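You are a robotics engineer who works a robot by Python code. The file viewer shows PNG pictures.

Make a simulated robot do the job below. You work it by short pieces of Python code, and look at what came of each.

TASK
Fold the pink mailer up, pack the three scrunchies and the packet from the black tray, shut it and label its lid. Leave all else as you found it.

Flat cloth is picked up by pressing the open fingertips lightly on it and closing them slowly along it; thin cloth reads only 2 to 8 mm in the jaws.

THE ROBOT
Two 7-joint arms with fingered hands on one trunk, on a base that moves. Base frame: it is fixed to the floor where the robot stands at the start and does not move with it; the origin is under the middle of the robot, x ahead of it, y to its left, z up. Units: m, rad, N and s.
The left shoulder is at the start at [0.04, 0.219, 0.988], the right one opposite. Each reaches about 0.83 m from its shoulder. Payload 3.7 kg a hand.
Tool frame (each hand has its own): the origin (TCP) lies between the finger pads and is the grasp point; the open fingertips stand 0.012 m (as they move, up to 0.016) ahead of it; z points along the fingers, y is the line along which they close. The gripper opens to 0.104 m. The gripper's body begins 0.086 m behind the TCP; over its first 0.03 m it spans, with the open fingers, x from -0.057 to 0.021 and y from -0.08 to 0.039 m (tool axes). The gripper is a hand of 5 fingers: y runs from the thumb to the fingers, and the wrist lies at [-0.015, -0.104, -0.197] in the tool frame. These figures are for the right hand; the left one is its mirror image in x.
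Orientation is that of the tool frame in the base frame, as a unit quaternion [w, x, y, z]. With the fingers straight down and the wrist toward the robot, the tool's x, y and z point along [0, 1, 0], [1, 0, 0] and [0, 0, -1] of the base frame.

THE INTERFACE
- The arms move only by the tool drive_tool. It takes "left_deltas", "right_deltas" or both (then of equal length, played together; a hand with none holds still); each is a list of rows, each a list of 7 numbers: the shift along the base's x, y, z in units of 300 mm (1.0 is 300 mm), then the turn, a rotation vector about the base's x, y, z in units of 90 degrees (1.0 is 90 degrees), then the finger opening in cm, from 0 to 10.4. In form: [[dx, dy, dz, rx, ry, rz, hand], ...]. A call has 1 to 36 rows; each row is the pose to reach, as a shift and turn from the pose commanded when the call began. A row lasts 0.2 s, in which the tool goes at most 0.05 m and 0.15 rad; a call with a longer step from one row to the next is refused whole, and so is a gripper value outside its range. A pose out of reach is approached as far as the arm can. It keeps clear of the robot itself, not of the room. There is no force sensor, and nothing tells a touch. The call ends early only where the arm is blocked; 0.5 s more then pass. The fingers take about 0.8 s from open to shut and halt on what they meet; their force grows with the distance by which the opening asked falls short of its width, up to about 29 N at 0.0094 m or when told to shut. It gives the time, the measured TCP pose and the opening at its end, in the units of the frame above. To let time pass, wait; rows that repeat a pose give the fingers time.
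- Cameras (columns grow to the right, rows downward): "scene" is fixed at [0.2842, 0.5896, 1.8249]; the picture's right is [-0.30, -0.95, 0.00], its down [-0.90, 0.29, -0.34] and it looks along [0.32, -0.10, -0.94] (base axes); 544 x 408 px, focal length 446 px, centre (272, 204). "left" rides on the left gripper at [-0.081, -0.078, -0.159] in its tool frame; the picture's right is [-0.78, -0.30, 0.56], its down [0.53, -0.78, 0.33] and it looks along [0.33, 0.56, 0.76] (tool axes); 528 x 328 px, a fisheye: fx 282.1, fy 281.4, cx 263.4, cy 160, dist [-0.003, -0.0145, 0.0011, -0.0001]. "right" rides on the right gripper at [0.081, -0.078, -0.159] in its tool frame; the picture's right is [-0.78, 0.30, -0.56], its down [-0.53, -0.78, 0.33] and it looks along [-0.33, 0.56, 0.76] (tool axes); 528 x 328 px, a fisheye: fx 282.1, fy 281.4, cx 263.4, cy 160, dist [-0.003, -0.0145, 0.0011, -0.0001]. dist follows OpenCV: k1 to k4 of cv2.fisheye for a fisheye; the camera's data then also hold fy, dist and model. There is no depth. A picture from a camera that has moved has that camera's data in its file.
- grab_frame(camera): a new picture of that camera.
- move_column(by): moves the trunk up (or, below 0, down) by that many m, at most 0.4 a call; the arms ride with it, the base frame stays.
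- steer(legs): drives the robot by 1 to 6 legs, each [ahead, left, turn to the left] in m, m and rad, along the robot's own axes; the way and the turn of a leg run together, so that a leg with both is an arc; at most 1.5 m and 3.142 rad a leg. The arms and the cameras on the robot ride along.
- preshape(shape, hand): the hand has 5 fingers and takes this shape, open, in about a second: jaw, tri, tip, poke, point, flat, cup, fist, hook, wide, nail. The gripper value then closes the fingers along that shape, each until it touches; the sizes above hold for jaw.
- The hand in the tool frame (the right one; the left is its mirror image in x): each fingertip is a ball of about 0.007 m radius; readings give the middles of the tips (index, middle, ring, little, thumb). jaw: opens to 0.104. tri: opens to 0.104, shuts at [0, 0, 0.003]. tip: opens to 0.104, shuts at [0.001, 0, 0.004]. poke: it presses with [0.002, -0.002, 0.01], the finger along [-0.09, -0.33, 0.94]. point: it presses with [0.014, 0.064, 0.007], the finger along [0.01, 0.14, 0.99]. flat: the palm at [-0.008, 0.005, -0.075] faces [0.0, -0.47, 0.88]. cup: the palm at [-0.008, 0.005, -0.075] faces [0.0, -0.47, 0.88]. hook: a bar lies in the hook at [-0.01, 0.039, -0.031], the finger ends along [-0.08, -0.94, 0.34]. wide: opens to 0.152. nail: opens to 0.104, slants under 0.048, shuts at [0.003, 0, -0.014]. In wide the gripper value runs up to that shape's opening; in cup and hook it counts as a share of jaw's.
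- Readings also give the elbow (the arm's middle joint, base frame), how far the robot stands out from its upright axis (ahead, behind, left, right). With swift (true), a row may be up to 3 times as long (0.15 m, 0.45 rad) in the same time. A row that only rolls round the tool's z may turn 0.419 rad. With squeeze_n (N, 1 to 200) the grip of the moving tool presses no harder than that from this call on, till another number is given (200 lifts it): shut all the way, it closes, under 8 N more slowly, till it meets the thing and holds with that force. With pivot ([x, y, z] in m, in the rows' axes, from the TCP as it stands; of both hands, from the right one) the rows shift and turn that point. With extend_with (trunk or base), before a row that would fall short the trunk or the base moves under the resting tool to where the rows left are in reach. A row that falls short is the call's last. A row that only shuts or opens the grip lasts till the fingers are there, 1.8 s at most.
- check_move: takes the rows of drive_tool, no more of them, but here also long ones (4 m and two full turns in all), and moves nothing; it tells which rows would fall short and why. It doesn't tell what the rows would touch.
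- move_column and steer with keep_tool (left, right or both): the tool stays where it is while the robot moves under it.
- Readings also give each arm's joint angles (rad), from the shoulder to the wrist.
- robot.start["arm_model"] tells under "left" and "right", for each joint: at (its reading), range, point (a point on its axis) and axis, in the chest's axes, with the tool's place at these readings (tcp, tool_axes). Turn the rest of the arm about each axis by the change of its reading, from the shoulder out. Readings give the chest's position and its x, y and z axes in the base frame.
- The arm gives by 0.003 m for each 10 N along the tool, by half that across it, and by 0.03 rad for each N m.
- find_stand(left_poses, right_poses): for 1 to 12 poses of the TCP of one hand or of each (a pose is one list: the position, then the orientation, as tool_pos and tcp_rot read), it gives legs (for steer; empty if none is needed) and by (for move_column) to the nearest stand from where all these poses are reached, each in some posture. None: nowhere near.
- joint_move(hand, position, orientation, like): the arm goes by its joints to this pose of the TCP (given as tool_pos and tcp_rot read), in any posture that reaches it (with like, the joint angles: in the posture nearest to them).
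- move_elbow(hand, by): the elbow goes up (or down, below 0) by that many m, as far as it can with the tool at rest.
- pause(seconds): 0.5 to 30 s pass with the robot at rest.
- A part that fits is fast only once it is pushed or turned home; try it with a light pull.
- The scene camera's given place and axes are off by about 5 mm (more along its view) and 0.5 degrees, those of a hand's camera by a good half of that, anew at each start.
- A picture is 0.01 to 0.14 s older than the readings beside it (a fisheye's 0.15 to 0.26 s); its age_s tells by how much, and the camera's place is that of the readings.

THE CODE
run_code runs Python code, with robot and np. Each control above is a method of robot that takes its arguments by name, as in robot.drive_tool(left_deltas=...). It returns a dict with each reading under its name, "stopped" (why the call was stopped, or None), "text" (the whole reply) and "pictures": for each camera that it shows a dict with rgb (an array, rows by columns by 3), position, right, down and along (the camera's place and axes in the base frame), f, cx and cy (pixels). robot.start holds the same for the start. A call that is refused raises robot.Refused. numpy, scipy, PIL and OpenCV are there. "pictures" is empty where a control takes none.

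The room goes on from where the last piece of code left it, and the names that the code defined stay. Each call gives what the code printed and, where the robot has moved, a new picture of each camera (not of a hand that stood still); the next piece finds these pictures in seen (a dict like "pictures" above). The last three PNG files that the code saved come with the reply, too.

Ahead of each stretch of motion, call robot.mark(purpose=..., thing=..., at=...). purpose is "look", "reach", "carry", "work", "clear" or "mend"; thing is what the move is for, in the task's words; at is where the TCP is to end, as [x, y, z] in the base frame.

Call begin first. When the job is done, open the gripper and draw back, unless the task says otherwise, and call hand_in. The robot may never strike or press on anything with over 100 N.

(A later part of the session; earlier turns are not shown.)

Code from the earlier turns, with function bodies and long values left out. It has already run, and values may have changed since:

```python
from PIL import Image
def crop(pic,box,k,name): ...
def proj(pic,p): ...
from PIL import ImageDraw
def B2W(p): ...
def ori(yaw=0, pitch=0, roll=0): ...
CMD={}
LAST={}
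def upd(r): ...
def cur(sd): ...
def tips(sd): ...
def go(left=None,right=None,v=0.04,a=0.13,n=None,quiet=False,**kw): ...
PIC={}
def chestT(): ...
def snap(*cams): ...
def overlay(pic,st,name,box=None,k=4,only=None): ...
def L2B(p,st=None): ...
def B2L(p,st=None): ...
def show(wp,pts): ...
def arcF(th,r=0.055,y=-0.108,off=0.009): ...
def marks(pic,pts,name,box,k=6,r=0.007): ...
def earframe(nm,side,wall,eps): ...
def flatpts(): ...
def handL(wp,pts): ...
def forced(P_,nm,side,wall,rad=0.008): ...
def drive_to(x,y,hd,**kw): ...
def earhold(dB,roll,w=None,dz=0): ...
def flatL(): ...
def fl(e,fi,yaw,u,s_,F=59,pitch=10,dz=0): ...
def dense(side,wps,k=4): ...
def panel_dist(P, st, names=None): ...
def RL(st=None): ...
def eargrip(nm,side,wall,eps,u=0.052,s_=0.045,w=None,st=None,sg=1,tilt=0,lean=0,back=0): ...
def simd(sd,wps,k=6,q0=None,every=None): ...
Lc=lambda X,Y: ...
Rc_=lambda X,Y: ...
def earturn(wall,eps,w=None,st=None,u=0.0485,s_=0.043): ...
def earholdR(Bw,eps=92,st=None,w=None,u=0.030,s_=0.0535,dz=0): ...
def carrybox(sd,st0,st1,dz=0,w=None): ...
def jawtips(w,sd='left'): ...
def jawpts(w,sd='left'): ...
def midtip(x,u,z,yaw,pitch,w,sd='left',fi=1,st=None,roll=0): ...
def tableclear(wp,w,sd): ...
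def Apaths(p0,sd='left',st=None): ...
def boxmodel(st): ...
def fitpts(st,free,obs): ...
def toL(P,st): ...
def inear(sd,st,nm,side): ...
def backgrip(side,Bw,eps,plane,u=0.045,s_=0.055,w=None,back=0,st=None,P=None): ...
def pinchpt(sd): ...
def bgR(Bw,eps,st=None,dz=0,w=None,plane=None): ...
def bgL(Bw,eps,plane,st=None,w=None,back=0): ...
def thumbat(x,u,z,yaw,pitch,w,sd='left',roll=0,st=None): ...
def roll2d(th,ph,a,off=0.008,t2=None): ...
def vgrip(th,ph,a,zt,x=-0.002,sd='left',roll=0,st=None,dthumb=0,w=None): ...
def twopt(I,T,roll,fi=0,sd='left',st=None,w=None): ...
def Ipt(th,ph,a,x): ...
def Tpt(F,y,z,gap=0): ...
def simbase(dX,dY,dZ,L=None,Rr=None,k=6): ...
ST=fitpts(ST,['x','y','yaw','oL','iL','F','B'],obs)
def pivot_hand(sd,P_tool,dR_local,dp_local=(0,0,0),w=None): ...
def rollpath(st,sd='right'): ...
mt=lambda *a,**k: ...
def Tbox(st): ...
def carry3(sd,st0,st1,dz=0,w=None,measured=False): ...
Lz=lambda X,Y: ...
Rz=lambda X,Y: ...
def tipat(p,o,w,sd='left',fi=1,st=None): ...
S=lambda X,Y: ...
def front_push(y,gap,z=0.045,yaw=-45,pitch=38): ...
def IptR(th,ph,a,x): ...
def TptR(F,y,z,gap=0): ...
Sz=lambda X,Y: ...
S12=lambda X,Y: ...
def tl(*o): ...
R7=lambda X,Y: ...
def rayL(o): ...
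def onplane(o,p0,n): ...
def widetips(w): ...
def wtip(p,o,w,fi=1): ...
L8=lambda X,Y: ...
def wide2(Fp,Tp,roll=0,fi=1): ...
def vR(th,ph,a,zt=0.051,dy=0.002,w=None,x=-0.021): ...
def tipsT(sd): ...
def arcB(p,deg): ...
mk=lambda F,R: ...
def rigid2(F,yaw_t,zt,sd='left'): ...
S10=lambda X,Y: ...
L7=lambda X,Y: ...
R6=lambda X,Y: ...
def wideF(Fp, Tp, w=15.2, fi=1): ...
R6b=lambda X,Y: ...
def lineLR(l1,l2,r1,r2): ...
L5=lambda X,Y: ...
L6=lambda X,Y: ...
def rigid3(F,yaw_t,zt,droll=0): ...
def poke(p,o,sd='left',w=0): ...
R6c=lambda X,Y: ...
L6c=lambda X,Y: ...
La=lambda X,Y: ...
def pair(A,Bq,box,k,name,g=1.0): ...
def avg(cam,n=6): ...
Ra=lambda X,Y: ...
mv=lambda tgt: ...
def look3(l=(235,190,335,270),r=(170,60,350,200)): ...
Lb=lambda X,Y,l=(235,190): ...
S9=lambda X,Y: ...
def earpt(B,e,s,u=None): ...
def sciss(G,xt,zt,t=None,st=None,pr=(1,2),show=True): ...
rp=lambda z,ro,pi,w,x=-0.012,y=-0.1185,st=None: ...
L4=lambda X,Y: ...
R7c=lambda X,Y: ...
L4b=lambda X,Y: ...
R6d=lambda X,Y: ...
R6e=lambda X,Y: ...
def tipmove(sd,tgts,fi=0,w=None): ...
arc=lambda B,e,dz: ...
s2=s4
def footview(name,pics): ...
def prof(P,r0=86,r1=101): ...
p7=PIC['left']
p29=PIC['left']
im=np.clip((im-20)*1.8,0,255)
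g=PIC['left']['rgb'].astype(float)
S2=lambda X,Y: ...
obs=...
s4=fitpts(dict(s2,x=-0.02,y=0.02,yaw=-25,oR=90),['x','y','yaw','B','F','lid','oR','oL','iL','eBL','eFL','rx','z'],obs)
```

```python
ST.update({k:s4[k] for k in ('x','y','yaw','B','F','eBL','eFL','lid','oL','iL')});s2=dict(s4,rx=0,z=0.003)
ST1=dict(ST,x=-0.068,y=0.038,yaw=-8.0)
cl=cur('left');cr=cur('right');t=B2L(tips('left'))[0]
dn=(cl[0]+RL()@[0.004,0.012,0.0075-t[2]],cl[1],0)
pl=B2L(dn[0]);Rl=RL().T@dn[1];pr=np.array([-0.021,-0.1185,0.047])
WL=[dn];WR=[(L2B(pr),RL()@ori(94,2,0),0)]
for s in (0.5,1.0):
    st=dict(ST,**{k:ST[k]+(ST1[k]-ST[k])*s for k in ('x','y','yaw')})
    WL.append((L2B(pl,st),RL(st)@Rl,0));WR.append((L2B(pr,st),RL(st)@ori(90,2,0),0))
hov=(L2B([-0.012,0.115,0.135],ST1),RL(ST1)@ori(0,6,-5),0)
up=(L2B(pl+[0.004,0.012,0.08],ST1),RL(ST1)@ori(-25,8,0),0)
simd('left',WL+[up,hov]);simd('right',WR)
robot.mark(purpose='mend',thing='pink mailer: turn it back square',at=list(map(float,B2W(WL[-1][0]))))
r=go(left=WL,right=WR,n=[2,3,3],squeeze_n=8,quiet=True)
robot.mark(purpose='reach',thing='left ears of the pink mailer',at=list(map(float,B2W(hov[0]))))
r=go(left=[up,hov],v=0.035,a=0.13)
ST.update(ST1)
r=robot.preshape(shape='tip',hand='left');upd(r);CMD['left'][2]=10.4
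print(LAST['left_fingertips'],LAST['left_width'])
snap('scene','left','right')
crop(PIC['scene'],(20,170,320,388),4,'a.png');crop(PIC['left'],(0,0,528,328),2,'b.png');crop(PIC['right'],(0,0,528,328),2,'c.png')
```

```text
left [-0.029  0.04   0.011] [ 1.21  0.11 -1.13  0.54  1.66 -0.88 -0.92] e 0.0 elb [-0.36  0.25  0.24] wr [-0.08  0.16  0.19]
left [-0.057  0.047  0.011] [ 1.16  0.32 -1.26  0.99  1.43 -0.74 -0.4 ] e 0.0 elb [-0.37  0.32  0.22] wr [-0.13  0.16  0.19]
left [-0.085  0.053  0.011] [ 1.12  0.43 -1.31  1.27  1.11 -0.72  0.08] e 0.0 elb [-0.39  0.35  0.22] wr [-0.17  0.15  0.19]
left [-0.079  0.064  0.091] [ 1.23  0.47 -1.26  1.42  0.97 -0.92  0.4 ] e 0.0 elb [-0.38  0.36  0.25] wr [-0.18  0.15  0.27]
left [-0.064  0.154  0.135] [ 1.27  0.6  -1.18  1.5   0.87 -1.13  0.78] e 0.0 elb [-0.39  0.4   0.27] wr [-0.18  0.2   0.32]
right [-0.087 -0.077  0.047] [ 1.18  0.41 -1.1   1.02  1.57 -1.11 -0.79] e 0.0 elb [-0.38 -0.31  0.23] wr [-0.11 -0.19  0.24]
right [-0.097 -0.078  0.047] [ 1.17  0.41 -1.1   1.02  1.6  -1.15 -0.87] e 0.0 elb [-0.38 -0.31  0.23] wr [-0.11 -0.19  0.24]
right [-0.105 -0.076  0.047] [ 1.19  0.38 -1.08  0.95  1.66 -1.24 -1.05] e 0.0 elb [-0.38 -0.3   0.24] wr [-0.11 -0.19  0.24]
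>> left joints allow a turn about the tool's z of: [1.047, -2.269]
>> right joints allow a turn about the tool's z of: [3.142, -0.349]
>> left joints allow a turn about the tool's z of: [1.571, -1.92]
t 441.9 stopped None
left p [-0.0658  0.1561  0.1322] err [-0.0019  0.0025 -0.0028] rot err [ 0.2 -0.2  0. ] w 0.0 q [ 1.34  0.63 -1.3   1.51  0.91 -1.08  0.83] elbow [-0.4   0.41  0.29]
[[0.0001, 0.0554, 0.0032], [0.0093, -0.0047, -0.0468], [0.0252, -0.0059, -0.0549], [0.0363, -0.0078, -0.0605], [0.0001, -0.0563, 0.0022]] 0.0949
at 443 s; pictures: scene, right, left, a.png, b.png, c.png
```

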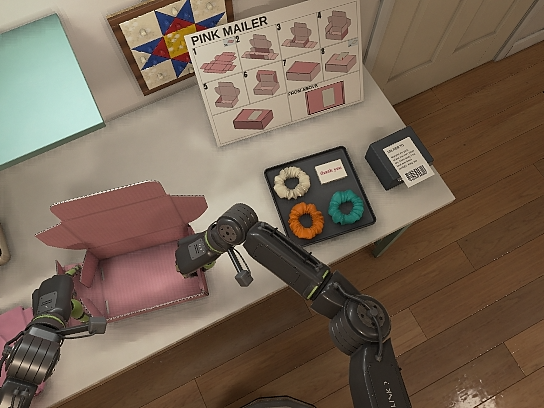

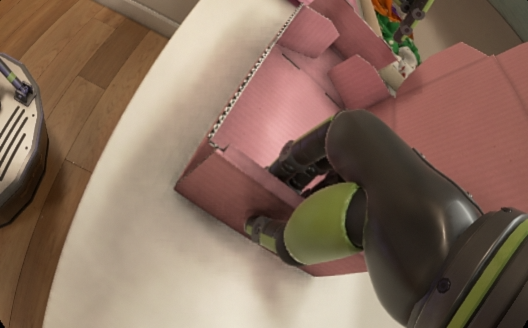

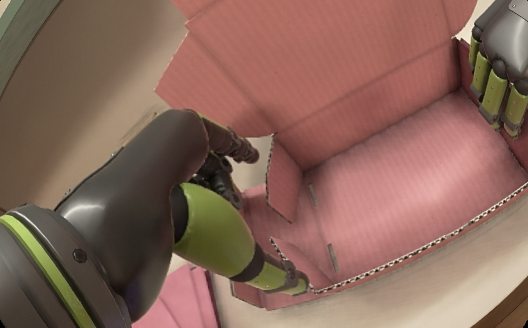

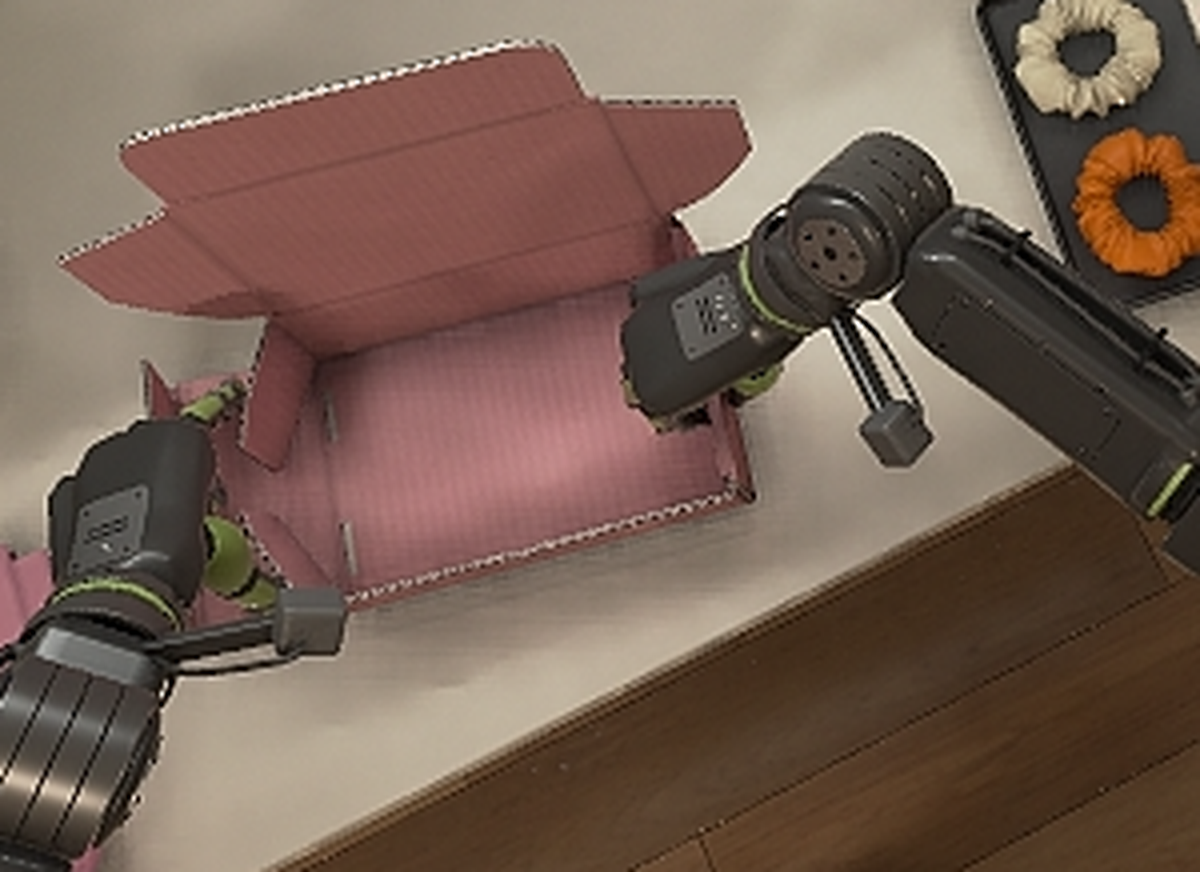

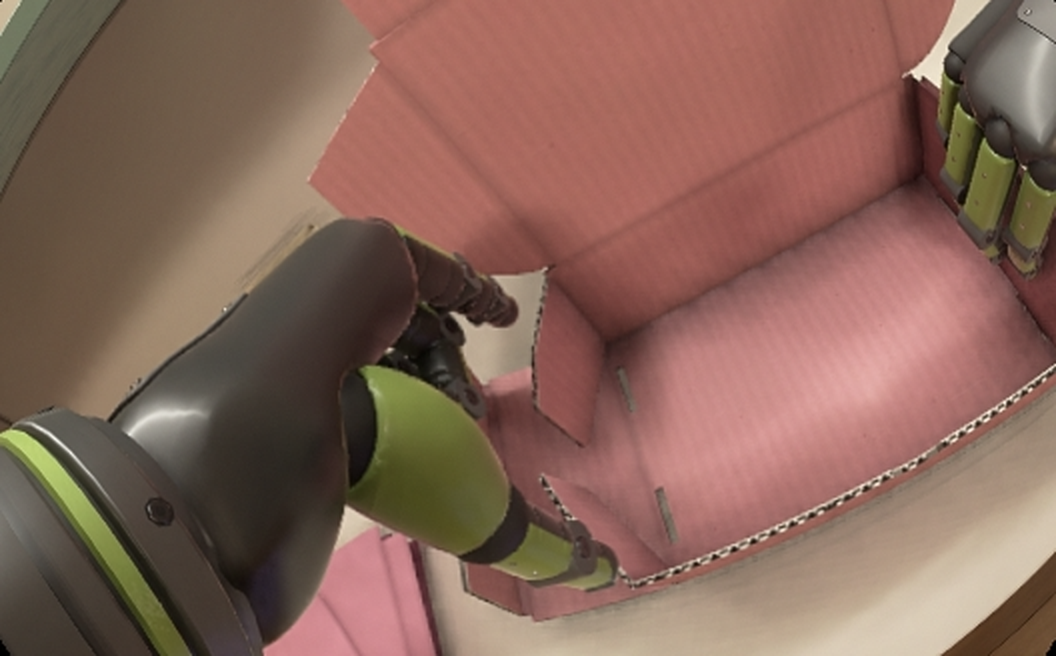

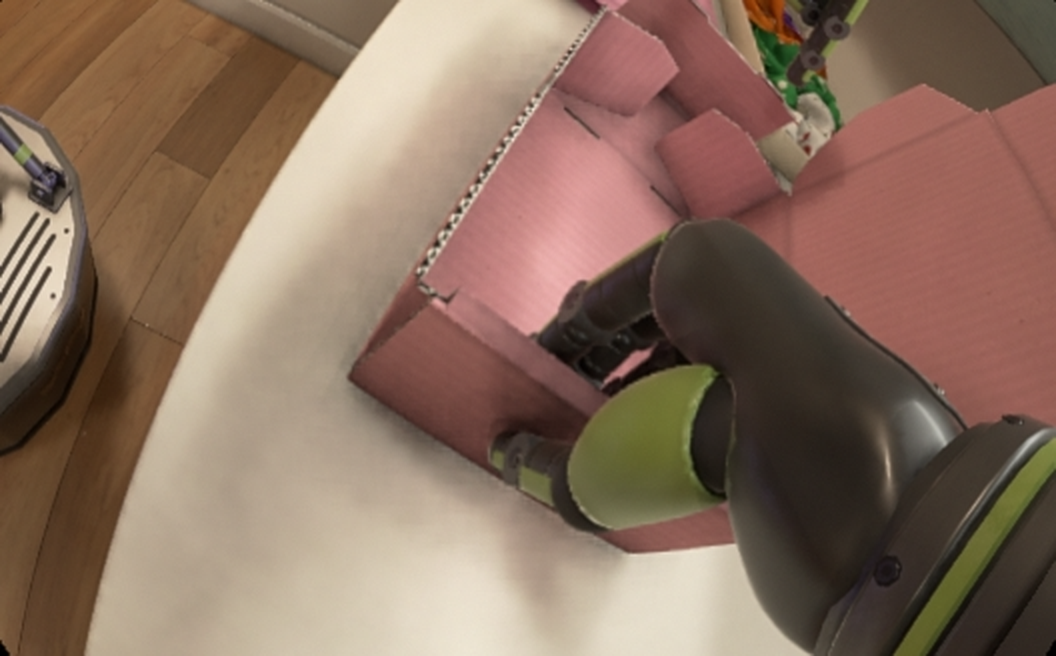

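```python
import linecache, inspect
snap('scene','left','right')
obs=[S(166,208)+('lid',2),S(592,98)+('lid',3),S(270,316)+('B',2),S(673,218)+('B',3),S(755,498)+('base',0),S(317,358)+('base',2),S(146,360)+('iL',2),S(240,450)+('eBL',3),S(276,471)+('eBL',1),
Lc(606,343)+('base',2),Lc(548,269)+('B',2),Lc(914,76)+('B',3),Lc(922,175)+('base',1),Lc(633,586)+('F',2),Lc(534,352)+('eBL',4),Lc(535,405)+('eBL',3),Lc(583,446)+('eBL',1),Lc(542,476)+('eFL',3),Lc(535,620)+('oL',3),
Rc_(348,377)+('base',0),Rc_(433,298)+('oR',3),Rc_(419,281)+('F',3),Rc_(715,108)+('eBL',3),Rc_(678,70)+('eFL',3),Rc_(788,192)+('B',2),Rc_(605,9)+('F',2)]
s3=fitpts(dict(ST,z=0.003),['x','y','yaw','B','F','eBL','eFL','oL','iL','lid'],obs)
overlay(PIC['scene'],s3,'a.png',(20,170,320,388),4)
overlay(PIC['left'],s3,'b.png',None,2)
overlay(PIC['right'],s3,'c.png',None,2)
print(B2L(tips('left')),B2L(tips('right')))
```

```text
{'x': -0.0611, 'y': 0.0362, 'yaw': -11.4688, 'B': 83.621, 'F': 85.0446, 'eBL': 66.7227, 'eFL': 62.3565, 'oL': 16.1908, 'iL': 86.8734, 'lid': -0.6195} res [ 0.1 -0.3  1.3  0.1  0.5  0.8  0.6 -0.8  0.8  1.3  0.2  1.2  0.1  0.7  1.   0.1  1.9 -0.1 -2.1  0.9 -2.1  1.6 -1.9 -1.2  1.9 -2.3 -1.1 -0.7 -2.1
 -0.2 -0.9  1.4  0.4 -1.5 -0.8 -0.1 -0.3 -0.4 -0.   0.1 -0.2  0.4 -1.9  0.1 -1.1  1.4 -1.   1.7 -0.9  0.9 -0.2  0.3]
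[[ 0.0411  0.1173  0.1348]
 [-0.024   0.1302  0.1772]
 [-0.026   0.1467  0.1838]
 [-0.0284  0.1583  0.1882]
 [-0.0701  0.1167  0.1239]] [[-0.0288 -0.107   0.0432]
 [-0.011  -0.1055  0.0435]
 [ 0.0055 -0.1071  0.0475]
 [ 0.0211 -0.1088  0.0589]
 [-0.0227 -0.127   0.0445]]
at 443 s; pictures: a.png, b.png, c.png
```

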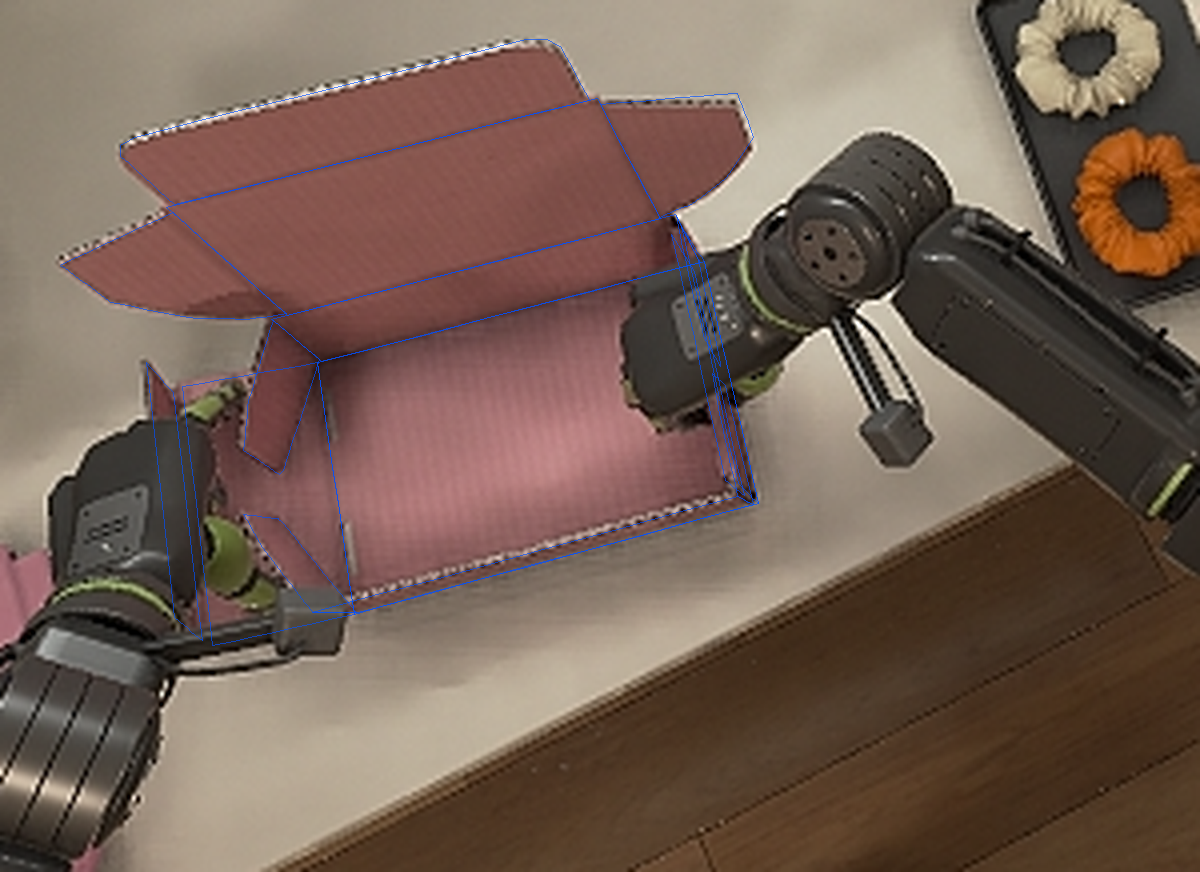

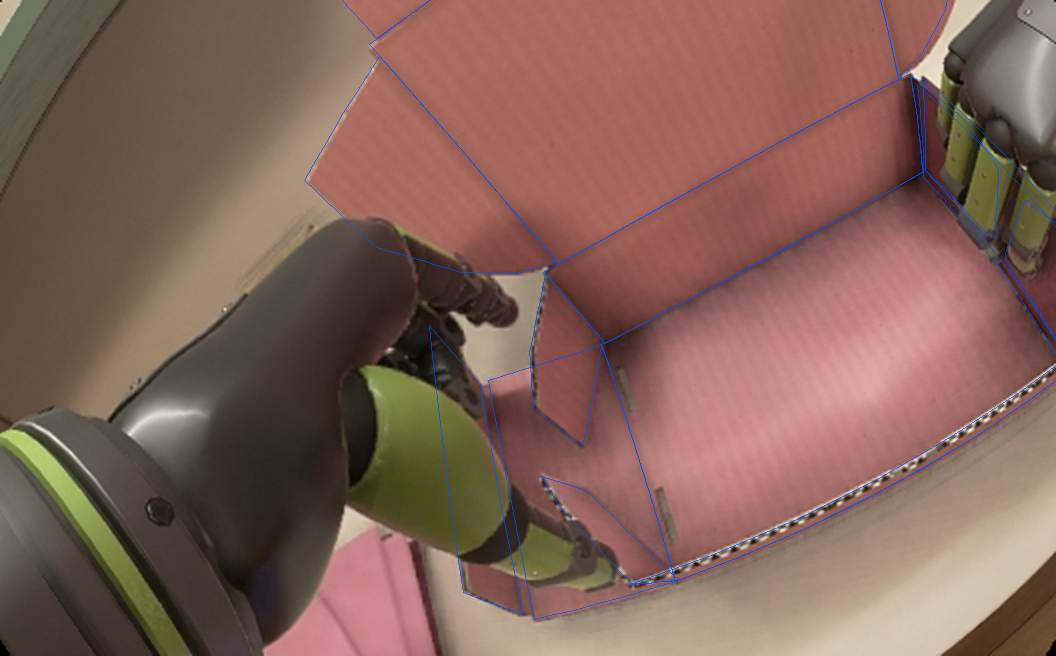

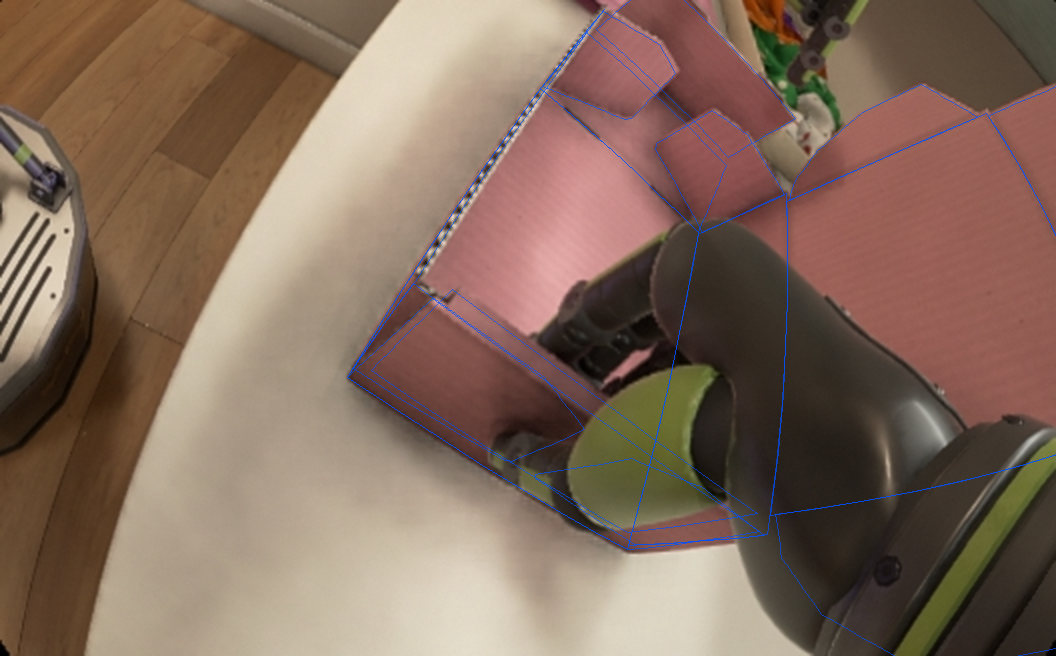

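```python
ST.update({k:v for k,v in s3.items() if k!='z'});s2=dict(ST,z=0.003)
pb=earpt(ST['B'],ST['eBL'],0.04);pf=earpt(ST['F'],ST['eFL'],0.04)*[-1,1,1]
print(pb,pf,np.linalg.norm(pb-pf))
print(tipsT('left'),LAST['left_width'])
d=pb-pf;yaw=np.degrees(np.arctan2(d[1],d[0]));print(yaw)
mid=(pb+pf)/2
w=(np.linalg.norm(d)-0.002-0.010)*100
wp=(L2B(mid+[0,0.001,0.0055+0.003+0.012]),RL()@ori(yaw,1,-5),round(w,1))
print(wp[2])
simd('left',[wp])
robot.mark(purpose='reach',thing='left ears of the pink mailer',at=list(map(float,B2W(wp[0]))))
go(left=[wp],v=0.02)
print(B2L(tips('left')),tipsT('left'))
snap('scene','left','right')
crop(PIC['scene'],(20,170,320,388),4,'a.png');crop(PIC['left'],(180,90,420,290),5,'b.png');crop(PIC['right'],(260,0,440,130),6,'c.png')
```

```text
[0.0478 0.1328 0.0781] [-0.0473  0.1356  0.0772] 0.0951375225370317
[[ 0.0001  0.0554  0.0032]
 [ 0.0093 -0.0047 -0.0468]
 [ 0.0252 -0.0059 -0.0549]
 [ 0.0363 -0.0078 -0.0605]
 [ 0.0001 -0.0563  0.0022]] 0.0949
-1.657356108378729
8.3
left [-0.034  0.169  0.098] [ 1.33  0.54 -1.29  1.2   1.11 -0.99  0.48] e 0.0 elb [-0.38  0.38  0.28] wr [-0.13  0.22  0.29]
>> left joints allow a turn about the tool's z of: [1.047, -1.571]
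t 444.0 stopped None
left p [-0.0365  0.17    0.0972] err [-0.0025  0.0014 -0.001 ] rot err [ 0.1  0.1 -0.2] w 0.0897 q [ 1.32  0.54 -1.29  1.21  1.1  -0.99  0.49] elbow [-0.39  0.38  0.28]
[[ 0.0438  0.134   0.0929]
 [-0.0066  0.1494  0.1454]
 [-0.0093  0.1663  0.1524]
 [-0.0102  0.1782  0.1557]
 [-0.0493  0.1367  0.0929]] [[-0.0002  0.0462  0.0051]
 [ 0.0091 -0.0038 -0.0492]
 [ 0.0252 -0.0069 -0.0577]
 [ 0.0367 -0.0081 -0.062 ]
 [-0.0004 -0.0469  0.0036]]
at 444 s; pictures: scene, left, a.png, b.png, c.png
```

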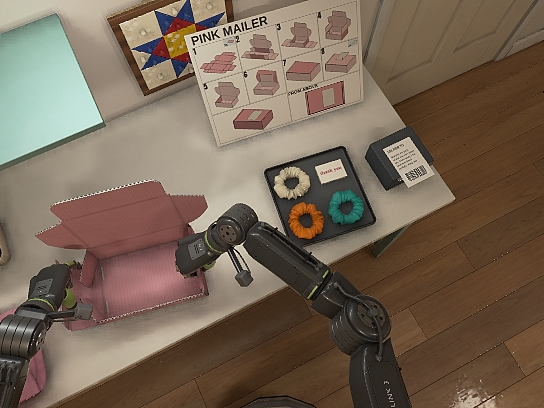

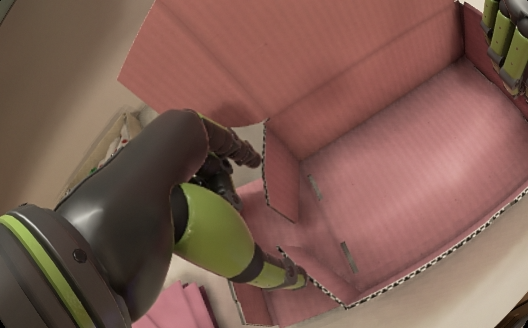

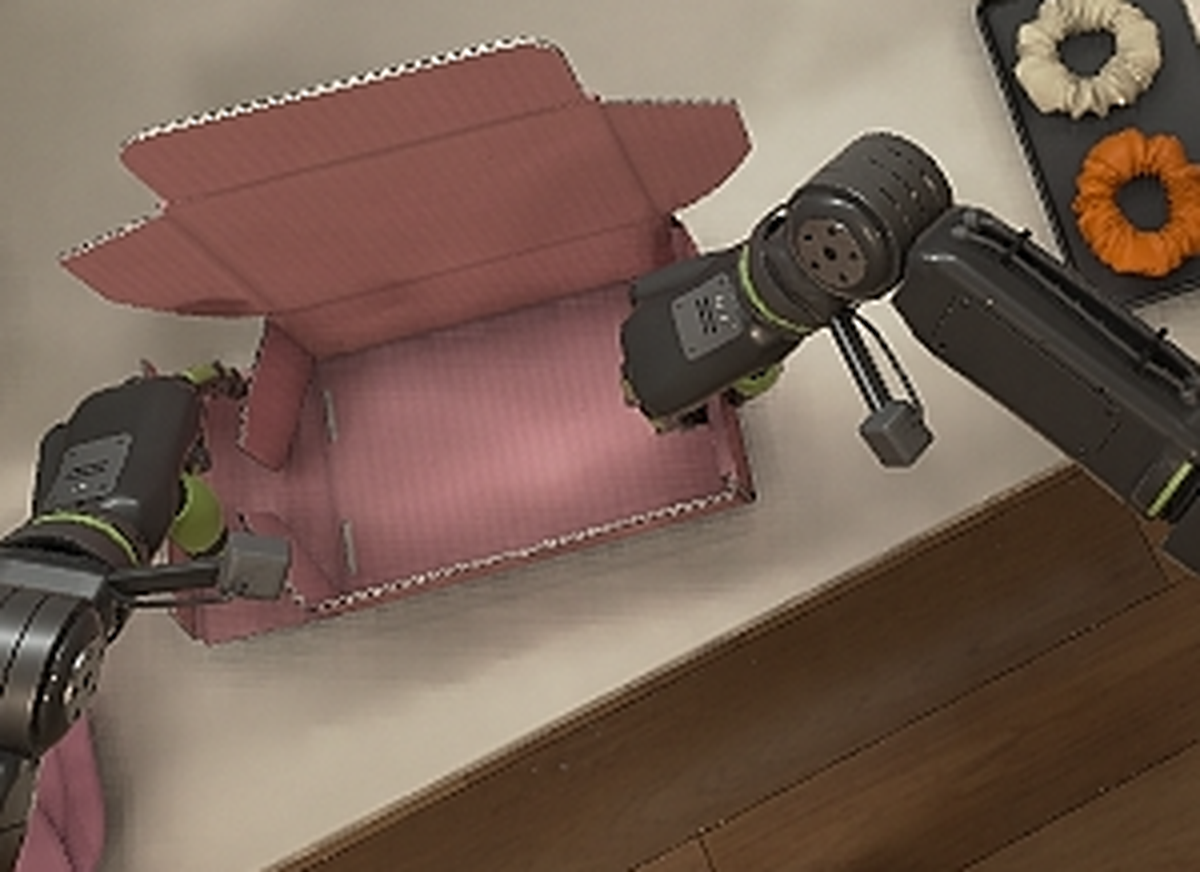

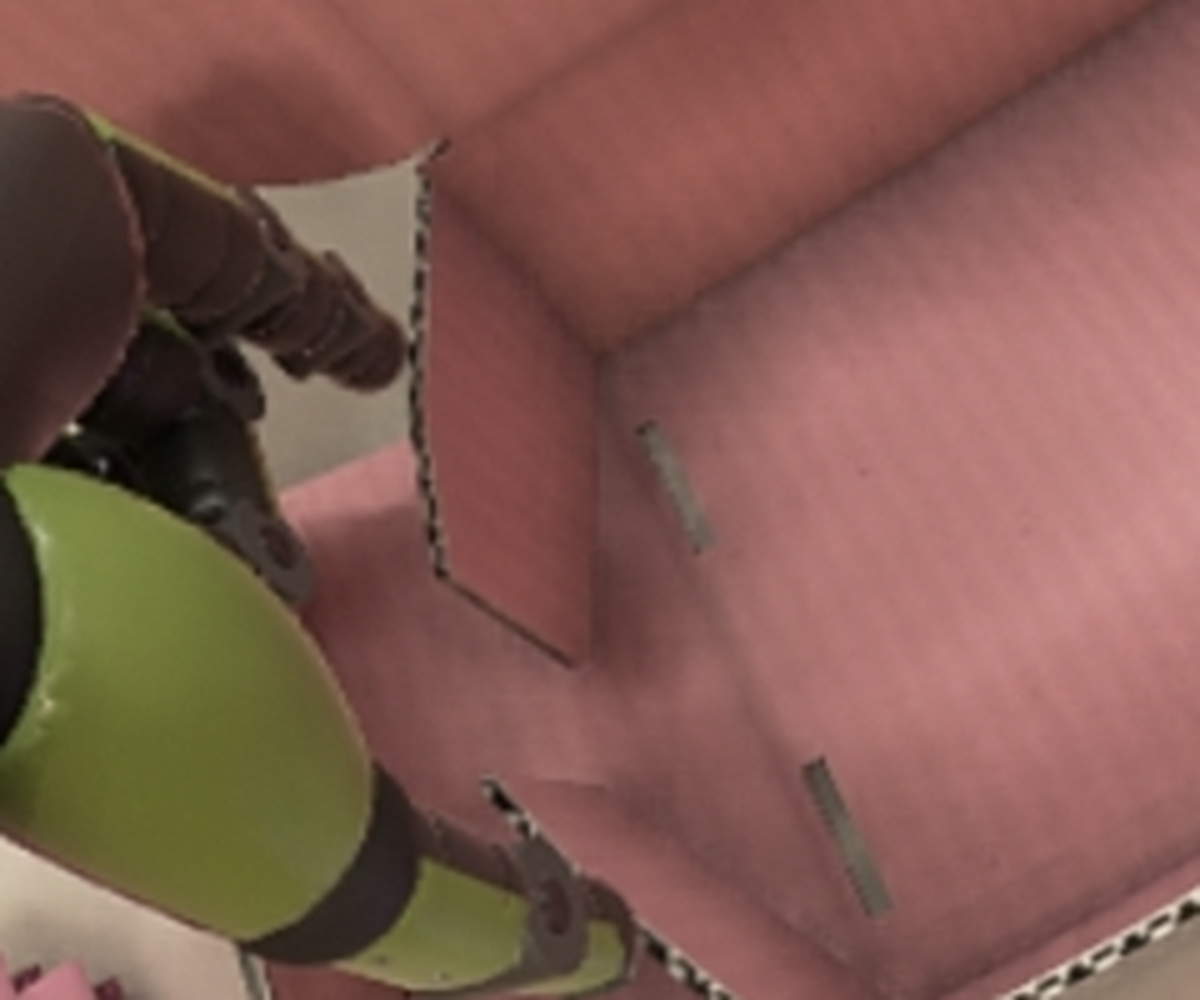

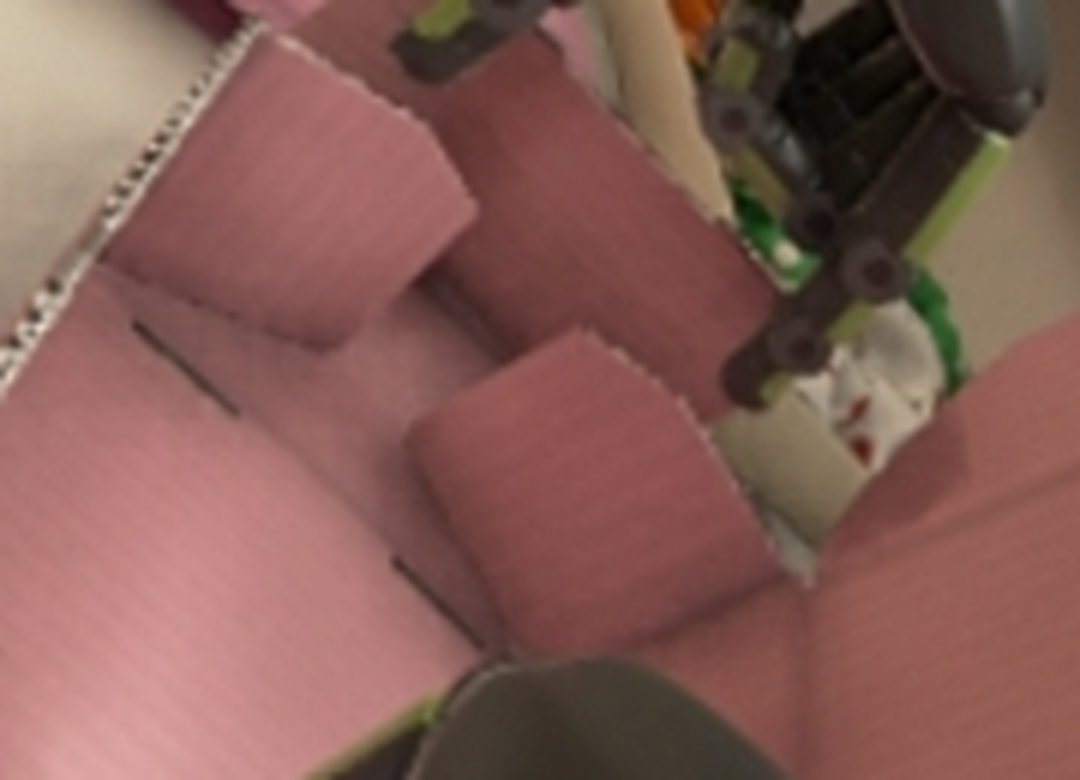

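```python
def marks(pic,pts,box,k,name,cols=None,g=1.0):
    im=pic['rgb'].astype(float)[box[1]:box[3],box[0]:box[2]];im=255*(im/255)**g
    im=Image.fromarray(im.astype('uint8')).resize(((box[2]-box[0])*k,(box[3]-box[1])*k),Image.BICUBIC);d=ImageDraw.Draw(im)
    off=0.5 if pic.get('model')=='fisheye' else 0
    for i,p in enumerate(pts):
        u,v=proj(pic,B2W(L2B(p)));x=(u+off-box[0])*k;y=(v+off-box[1])*k
        c=(cols or ['cyan','yellow','lime','white'])[i%len(cols or [1,2,3,4])]
        d.ellipse([x-4,y-4,x+4,y+4],outline=c,width=2)
    im.save(name)
T=B2L(tips('left'))
pts=[T[0],T[0]*[1,1,0]+[0,0,0.0785],T[4],T[4]*[1,1,0]+[0,0,0.0775]]
marks(PIC['left'],pts,(220,120,350,310),6,'a.png',g=0.7)
marks(PIC['right'],pts,(290,0,420,100),8,'b.png',g=0.7)
marks(PIC['scene'],pts,(50,245,120,335),11,'c.png',g=0.7)
```

```text
at 444 s; pictures: a.png, b.png, c.png
```

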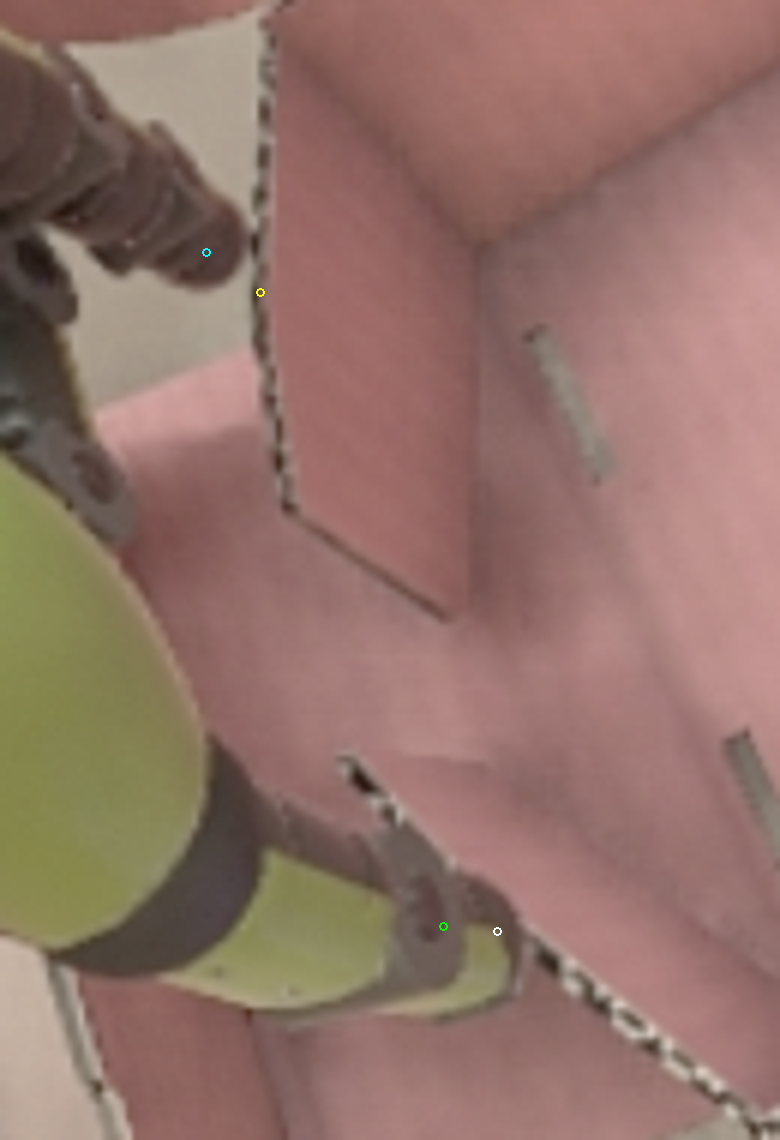

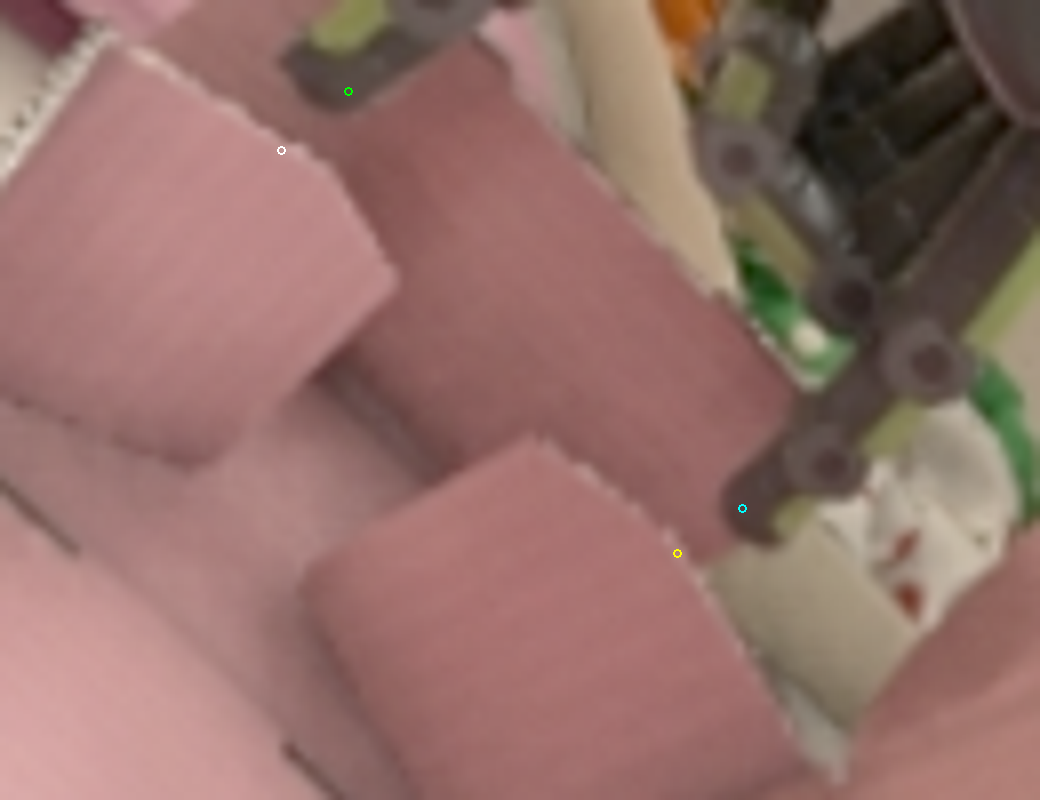

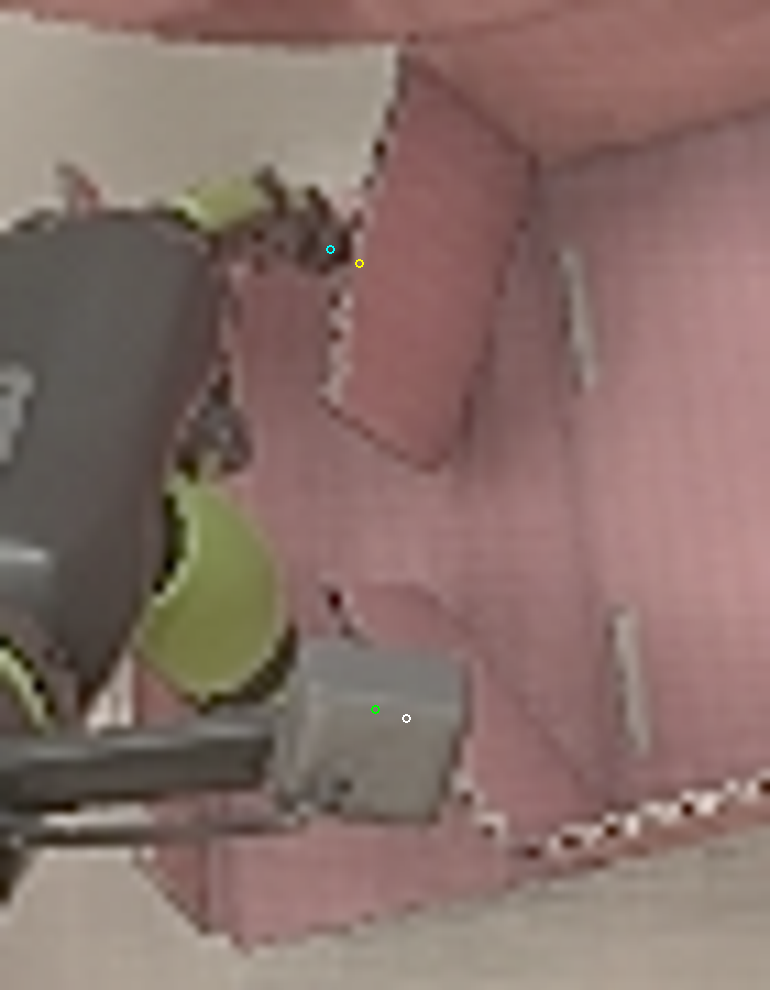

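```python
T=B2L(tips('left'));t0=T[0]
wps=tipmove('left',[t0+[0.0025,-0.0005,-0.007],t0+[0.0025,-0.0005,-0.0145]])
robot.mark(purpose='work',thing='long walls of the pink mailer (hold upright by the left ears)',at=list(map(float,B2W(wps[-1][0]))))
go(left=wps,n=[1,2])
T=B2L(tips('left'));print(T[[0,4]],tipsT('left')[[0,4]])
snap('scene','left','right')
def seeL():
    T=B2L(tips('left'));pts=[T[0],T[0]-[0,0,0.006],T[4],T[4]-[0,0,0.006]]
    marks(PIC['left'],pts,(200,100,360,325),5,'a.png',g=0.7)
    marks(PIC['right'],pts,(160,0,440,210),4,'b.png',g=0.8)
    crop(PIC['scene'],(20,170,320,388),4,'c.png')
seeL()
```

```text
>> left joints allow a turn about the tool's z of: [0.873, -1.571]
t 445.2 stopped None
left p [-0.0317  0.1679  0.0861] err [-0.      0.0003  0.0024] rot err [ 0.1  0.1 -0.1] w 0.0862 q [ 1.31  0.52 -1.3   1.18  1.09 -0.97  0.48] elbow [-0.38  0.38  0.28]
[[ 0.05    0.1335  0.0822]
 [-0.0468  0.1367  0.0818]] [[ 0.0003  0.0473  0.0046]
 [ 0.0006 -0.0496  0.0035]]
at 445 s; pictures: scene, left, a.png, b.png, c.png
```

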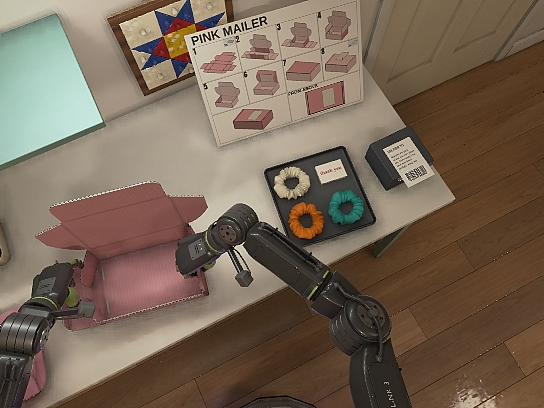

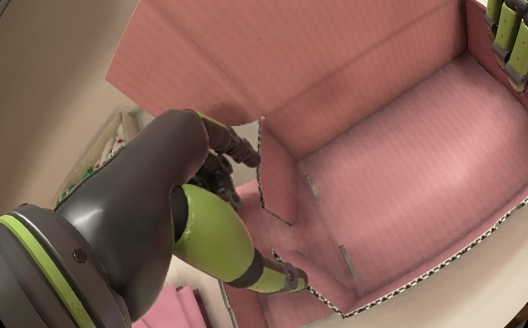

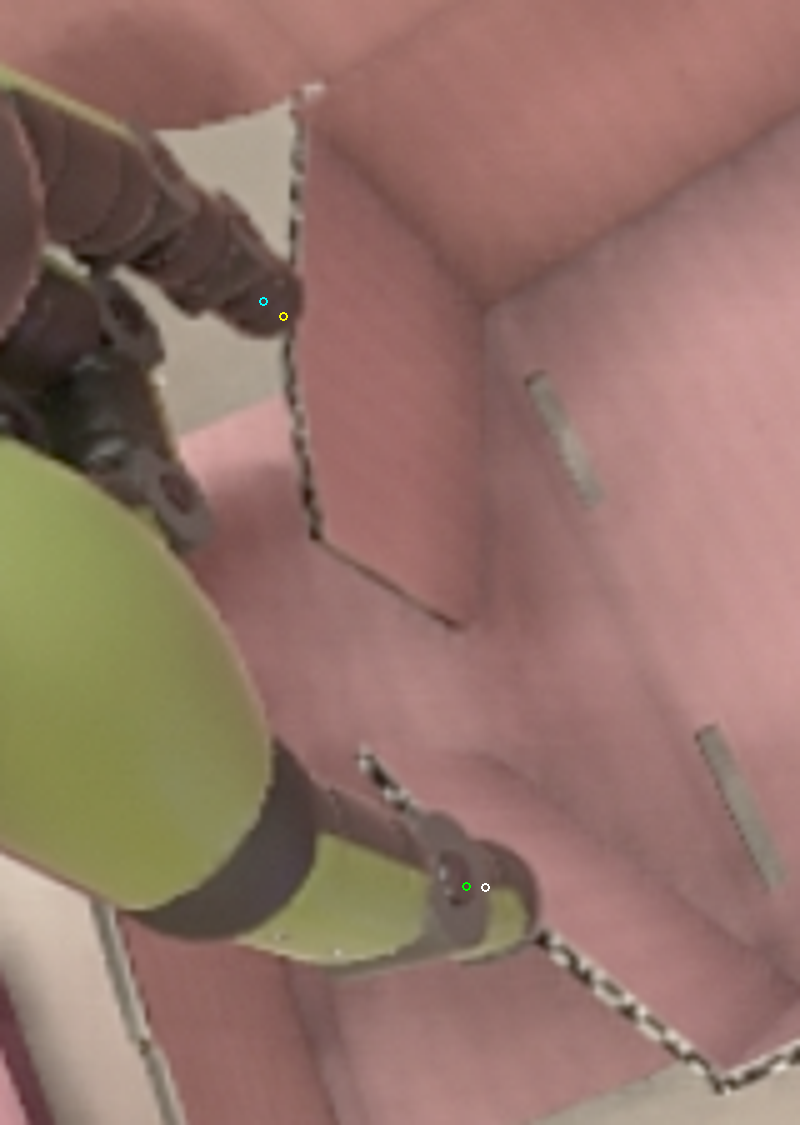

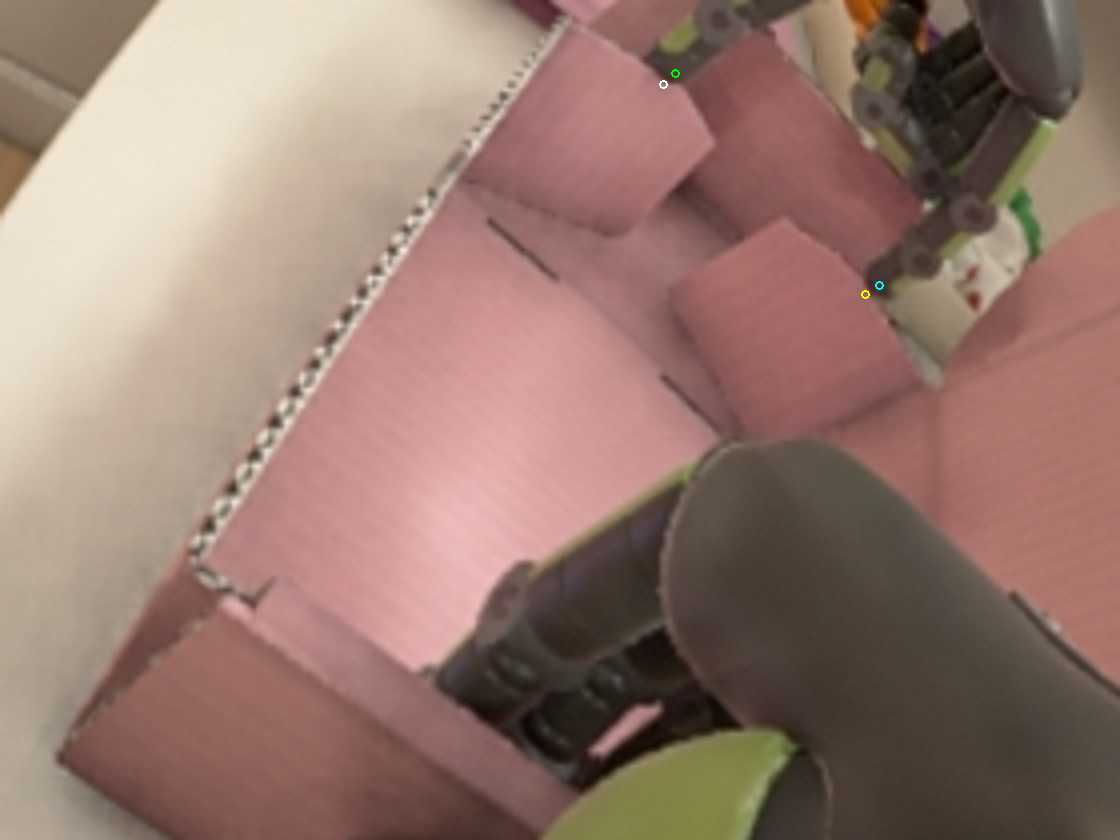

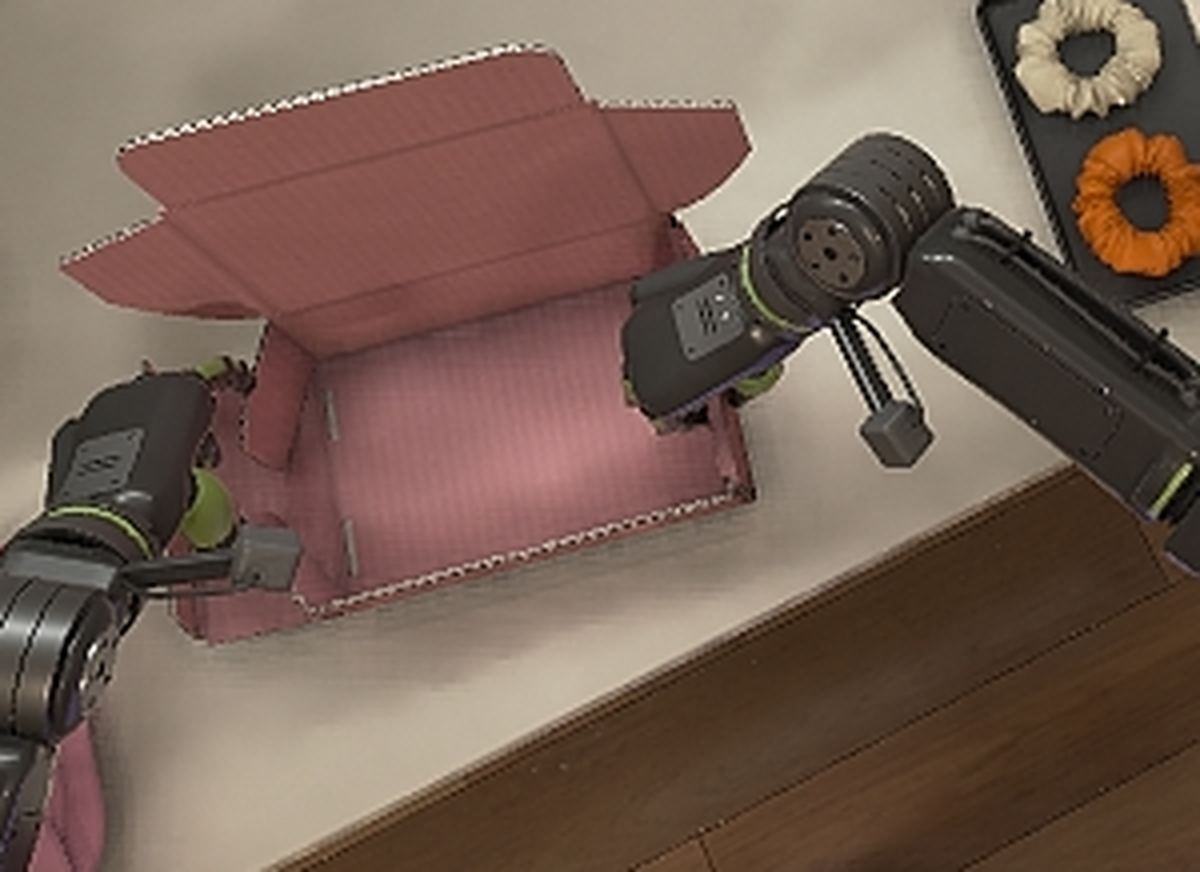

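```python
c=cur('left')
go(left=[(c[0]+[0,0,-0.002],c[1],8.0),(c[0]+[0,0,-0.0045],c[1],7.4),(c[0]+[0,0,-0.0045],c[1],7.4)],n=[1,2,2])
T=B2L(tips('left'));print(T[[0,4]],tipsT('left')[[0,4]])
snap('scene','left','right');seeL()
```

```text
>> left joints allow a turn about the tool's z of: [0.873, -1.571]
t 446.6 stopped None
left p [-0.0315  0.1667  0.0849] err [ 0.0001 -0.001   0.0057] rot err [-0.1 -0.5 -0.1] w 0.0581 q [ 1.3   0.52 -1.3   1.17  1.09 -0.96  0.48] elbow [-0.39  0.38  0.28]
[[ 0.0386  0.1323  0.0819]
 [-0.0335  0.1342  0.0809]] [[-0.0001  0.0355  0.0039]
 [-0.0003 -0.0366  0.0031]]
at 447 s; pictures: scene, left, a.png, b.png, c.png
```

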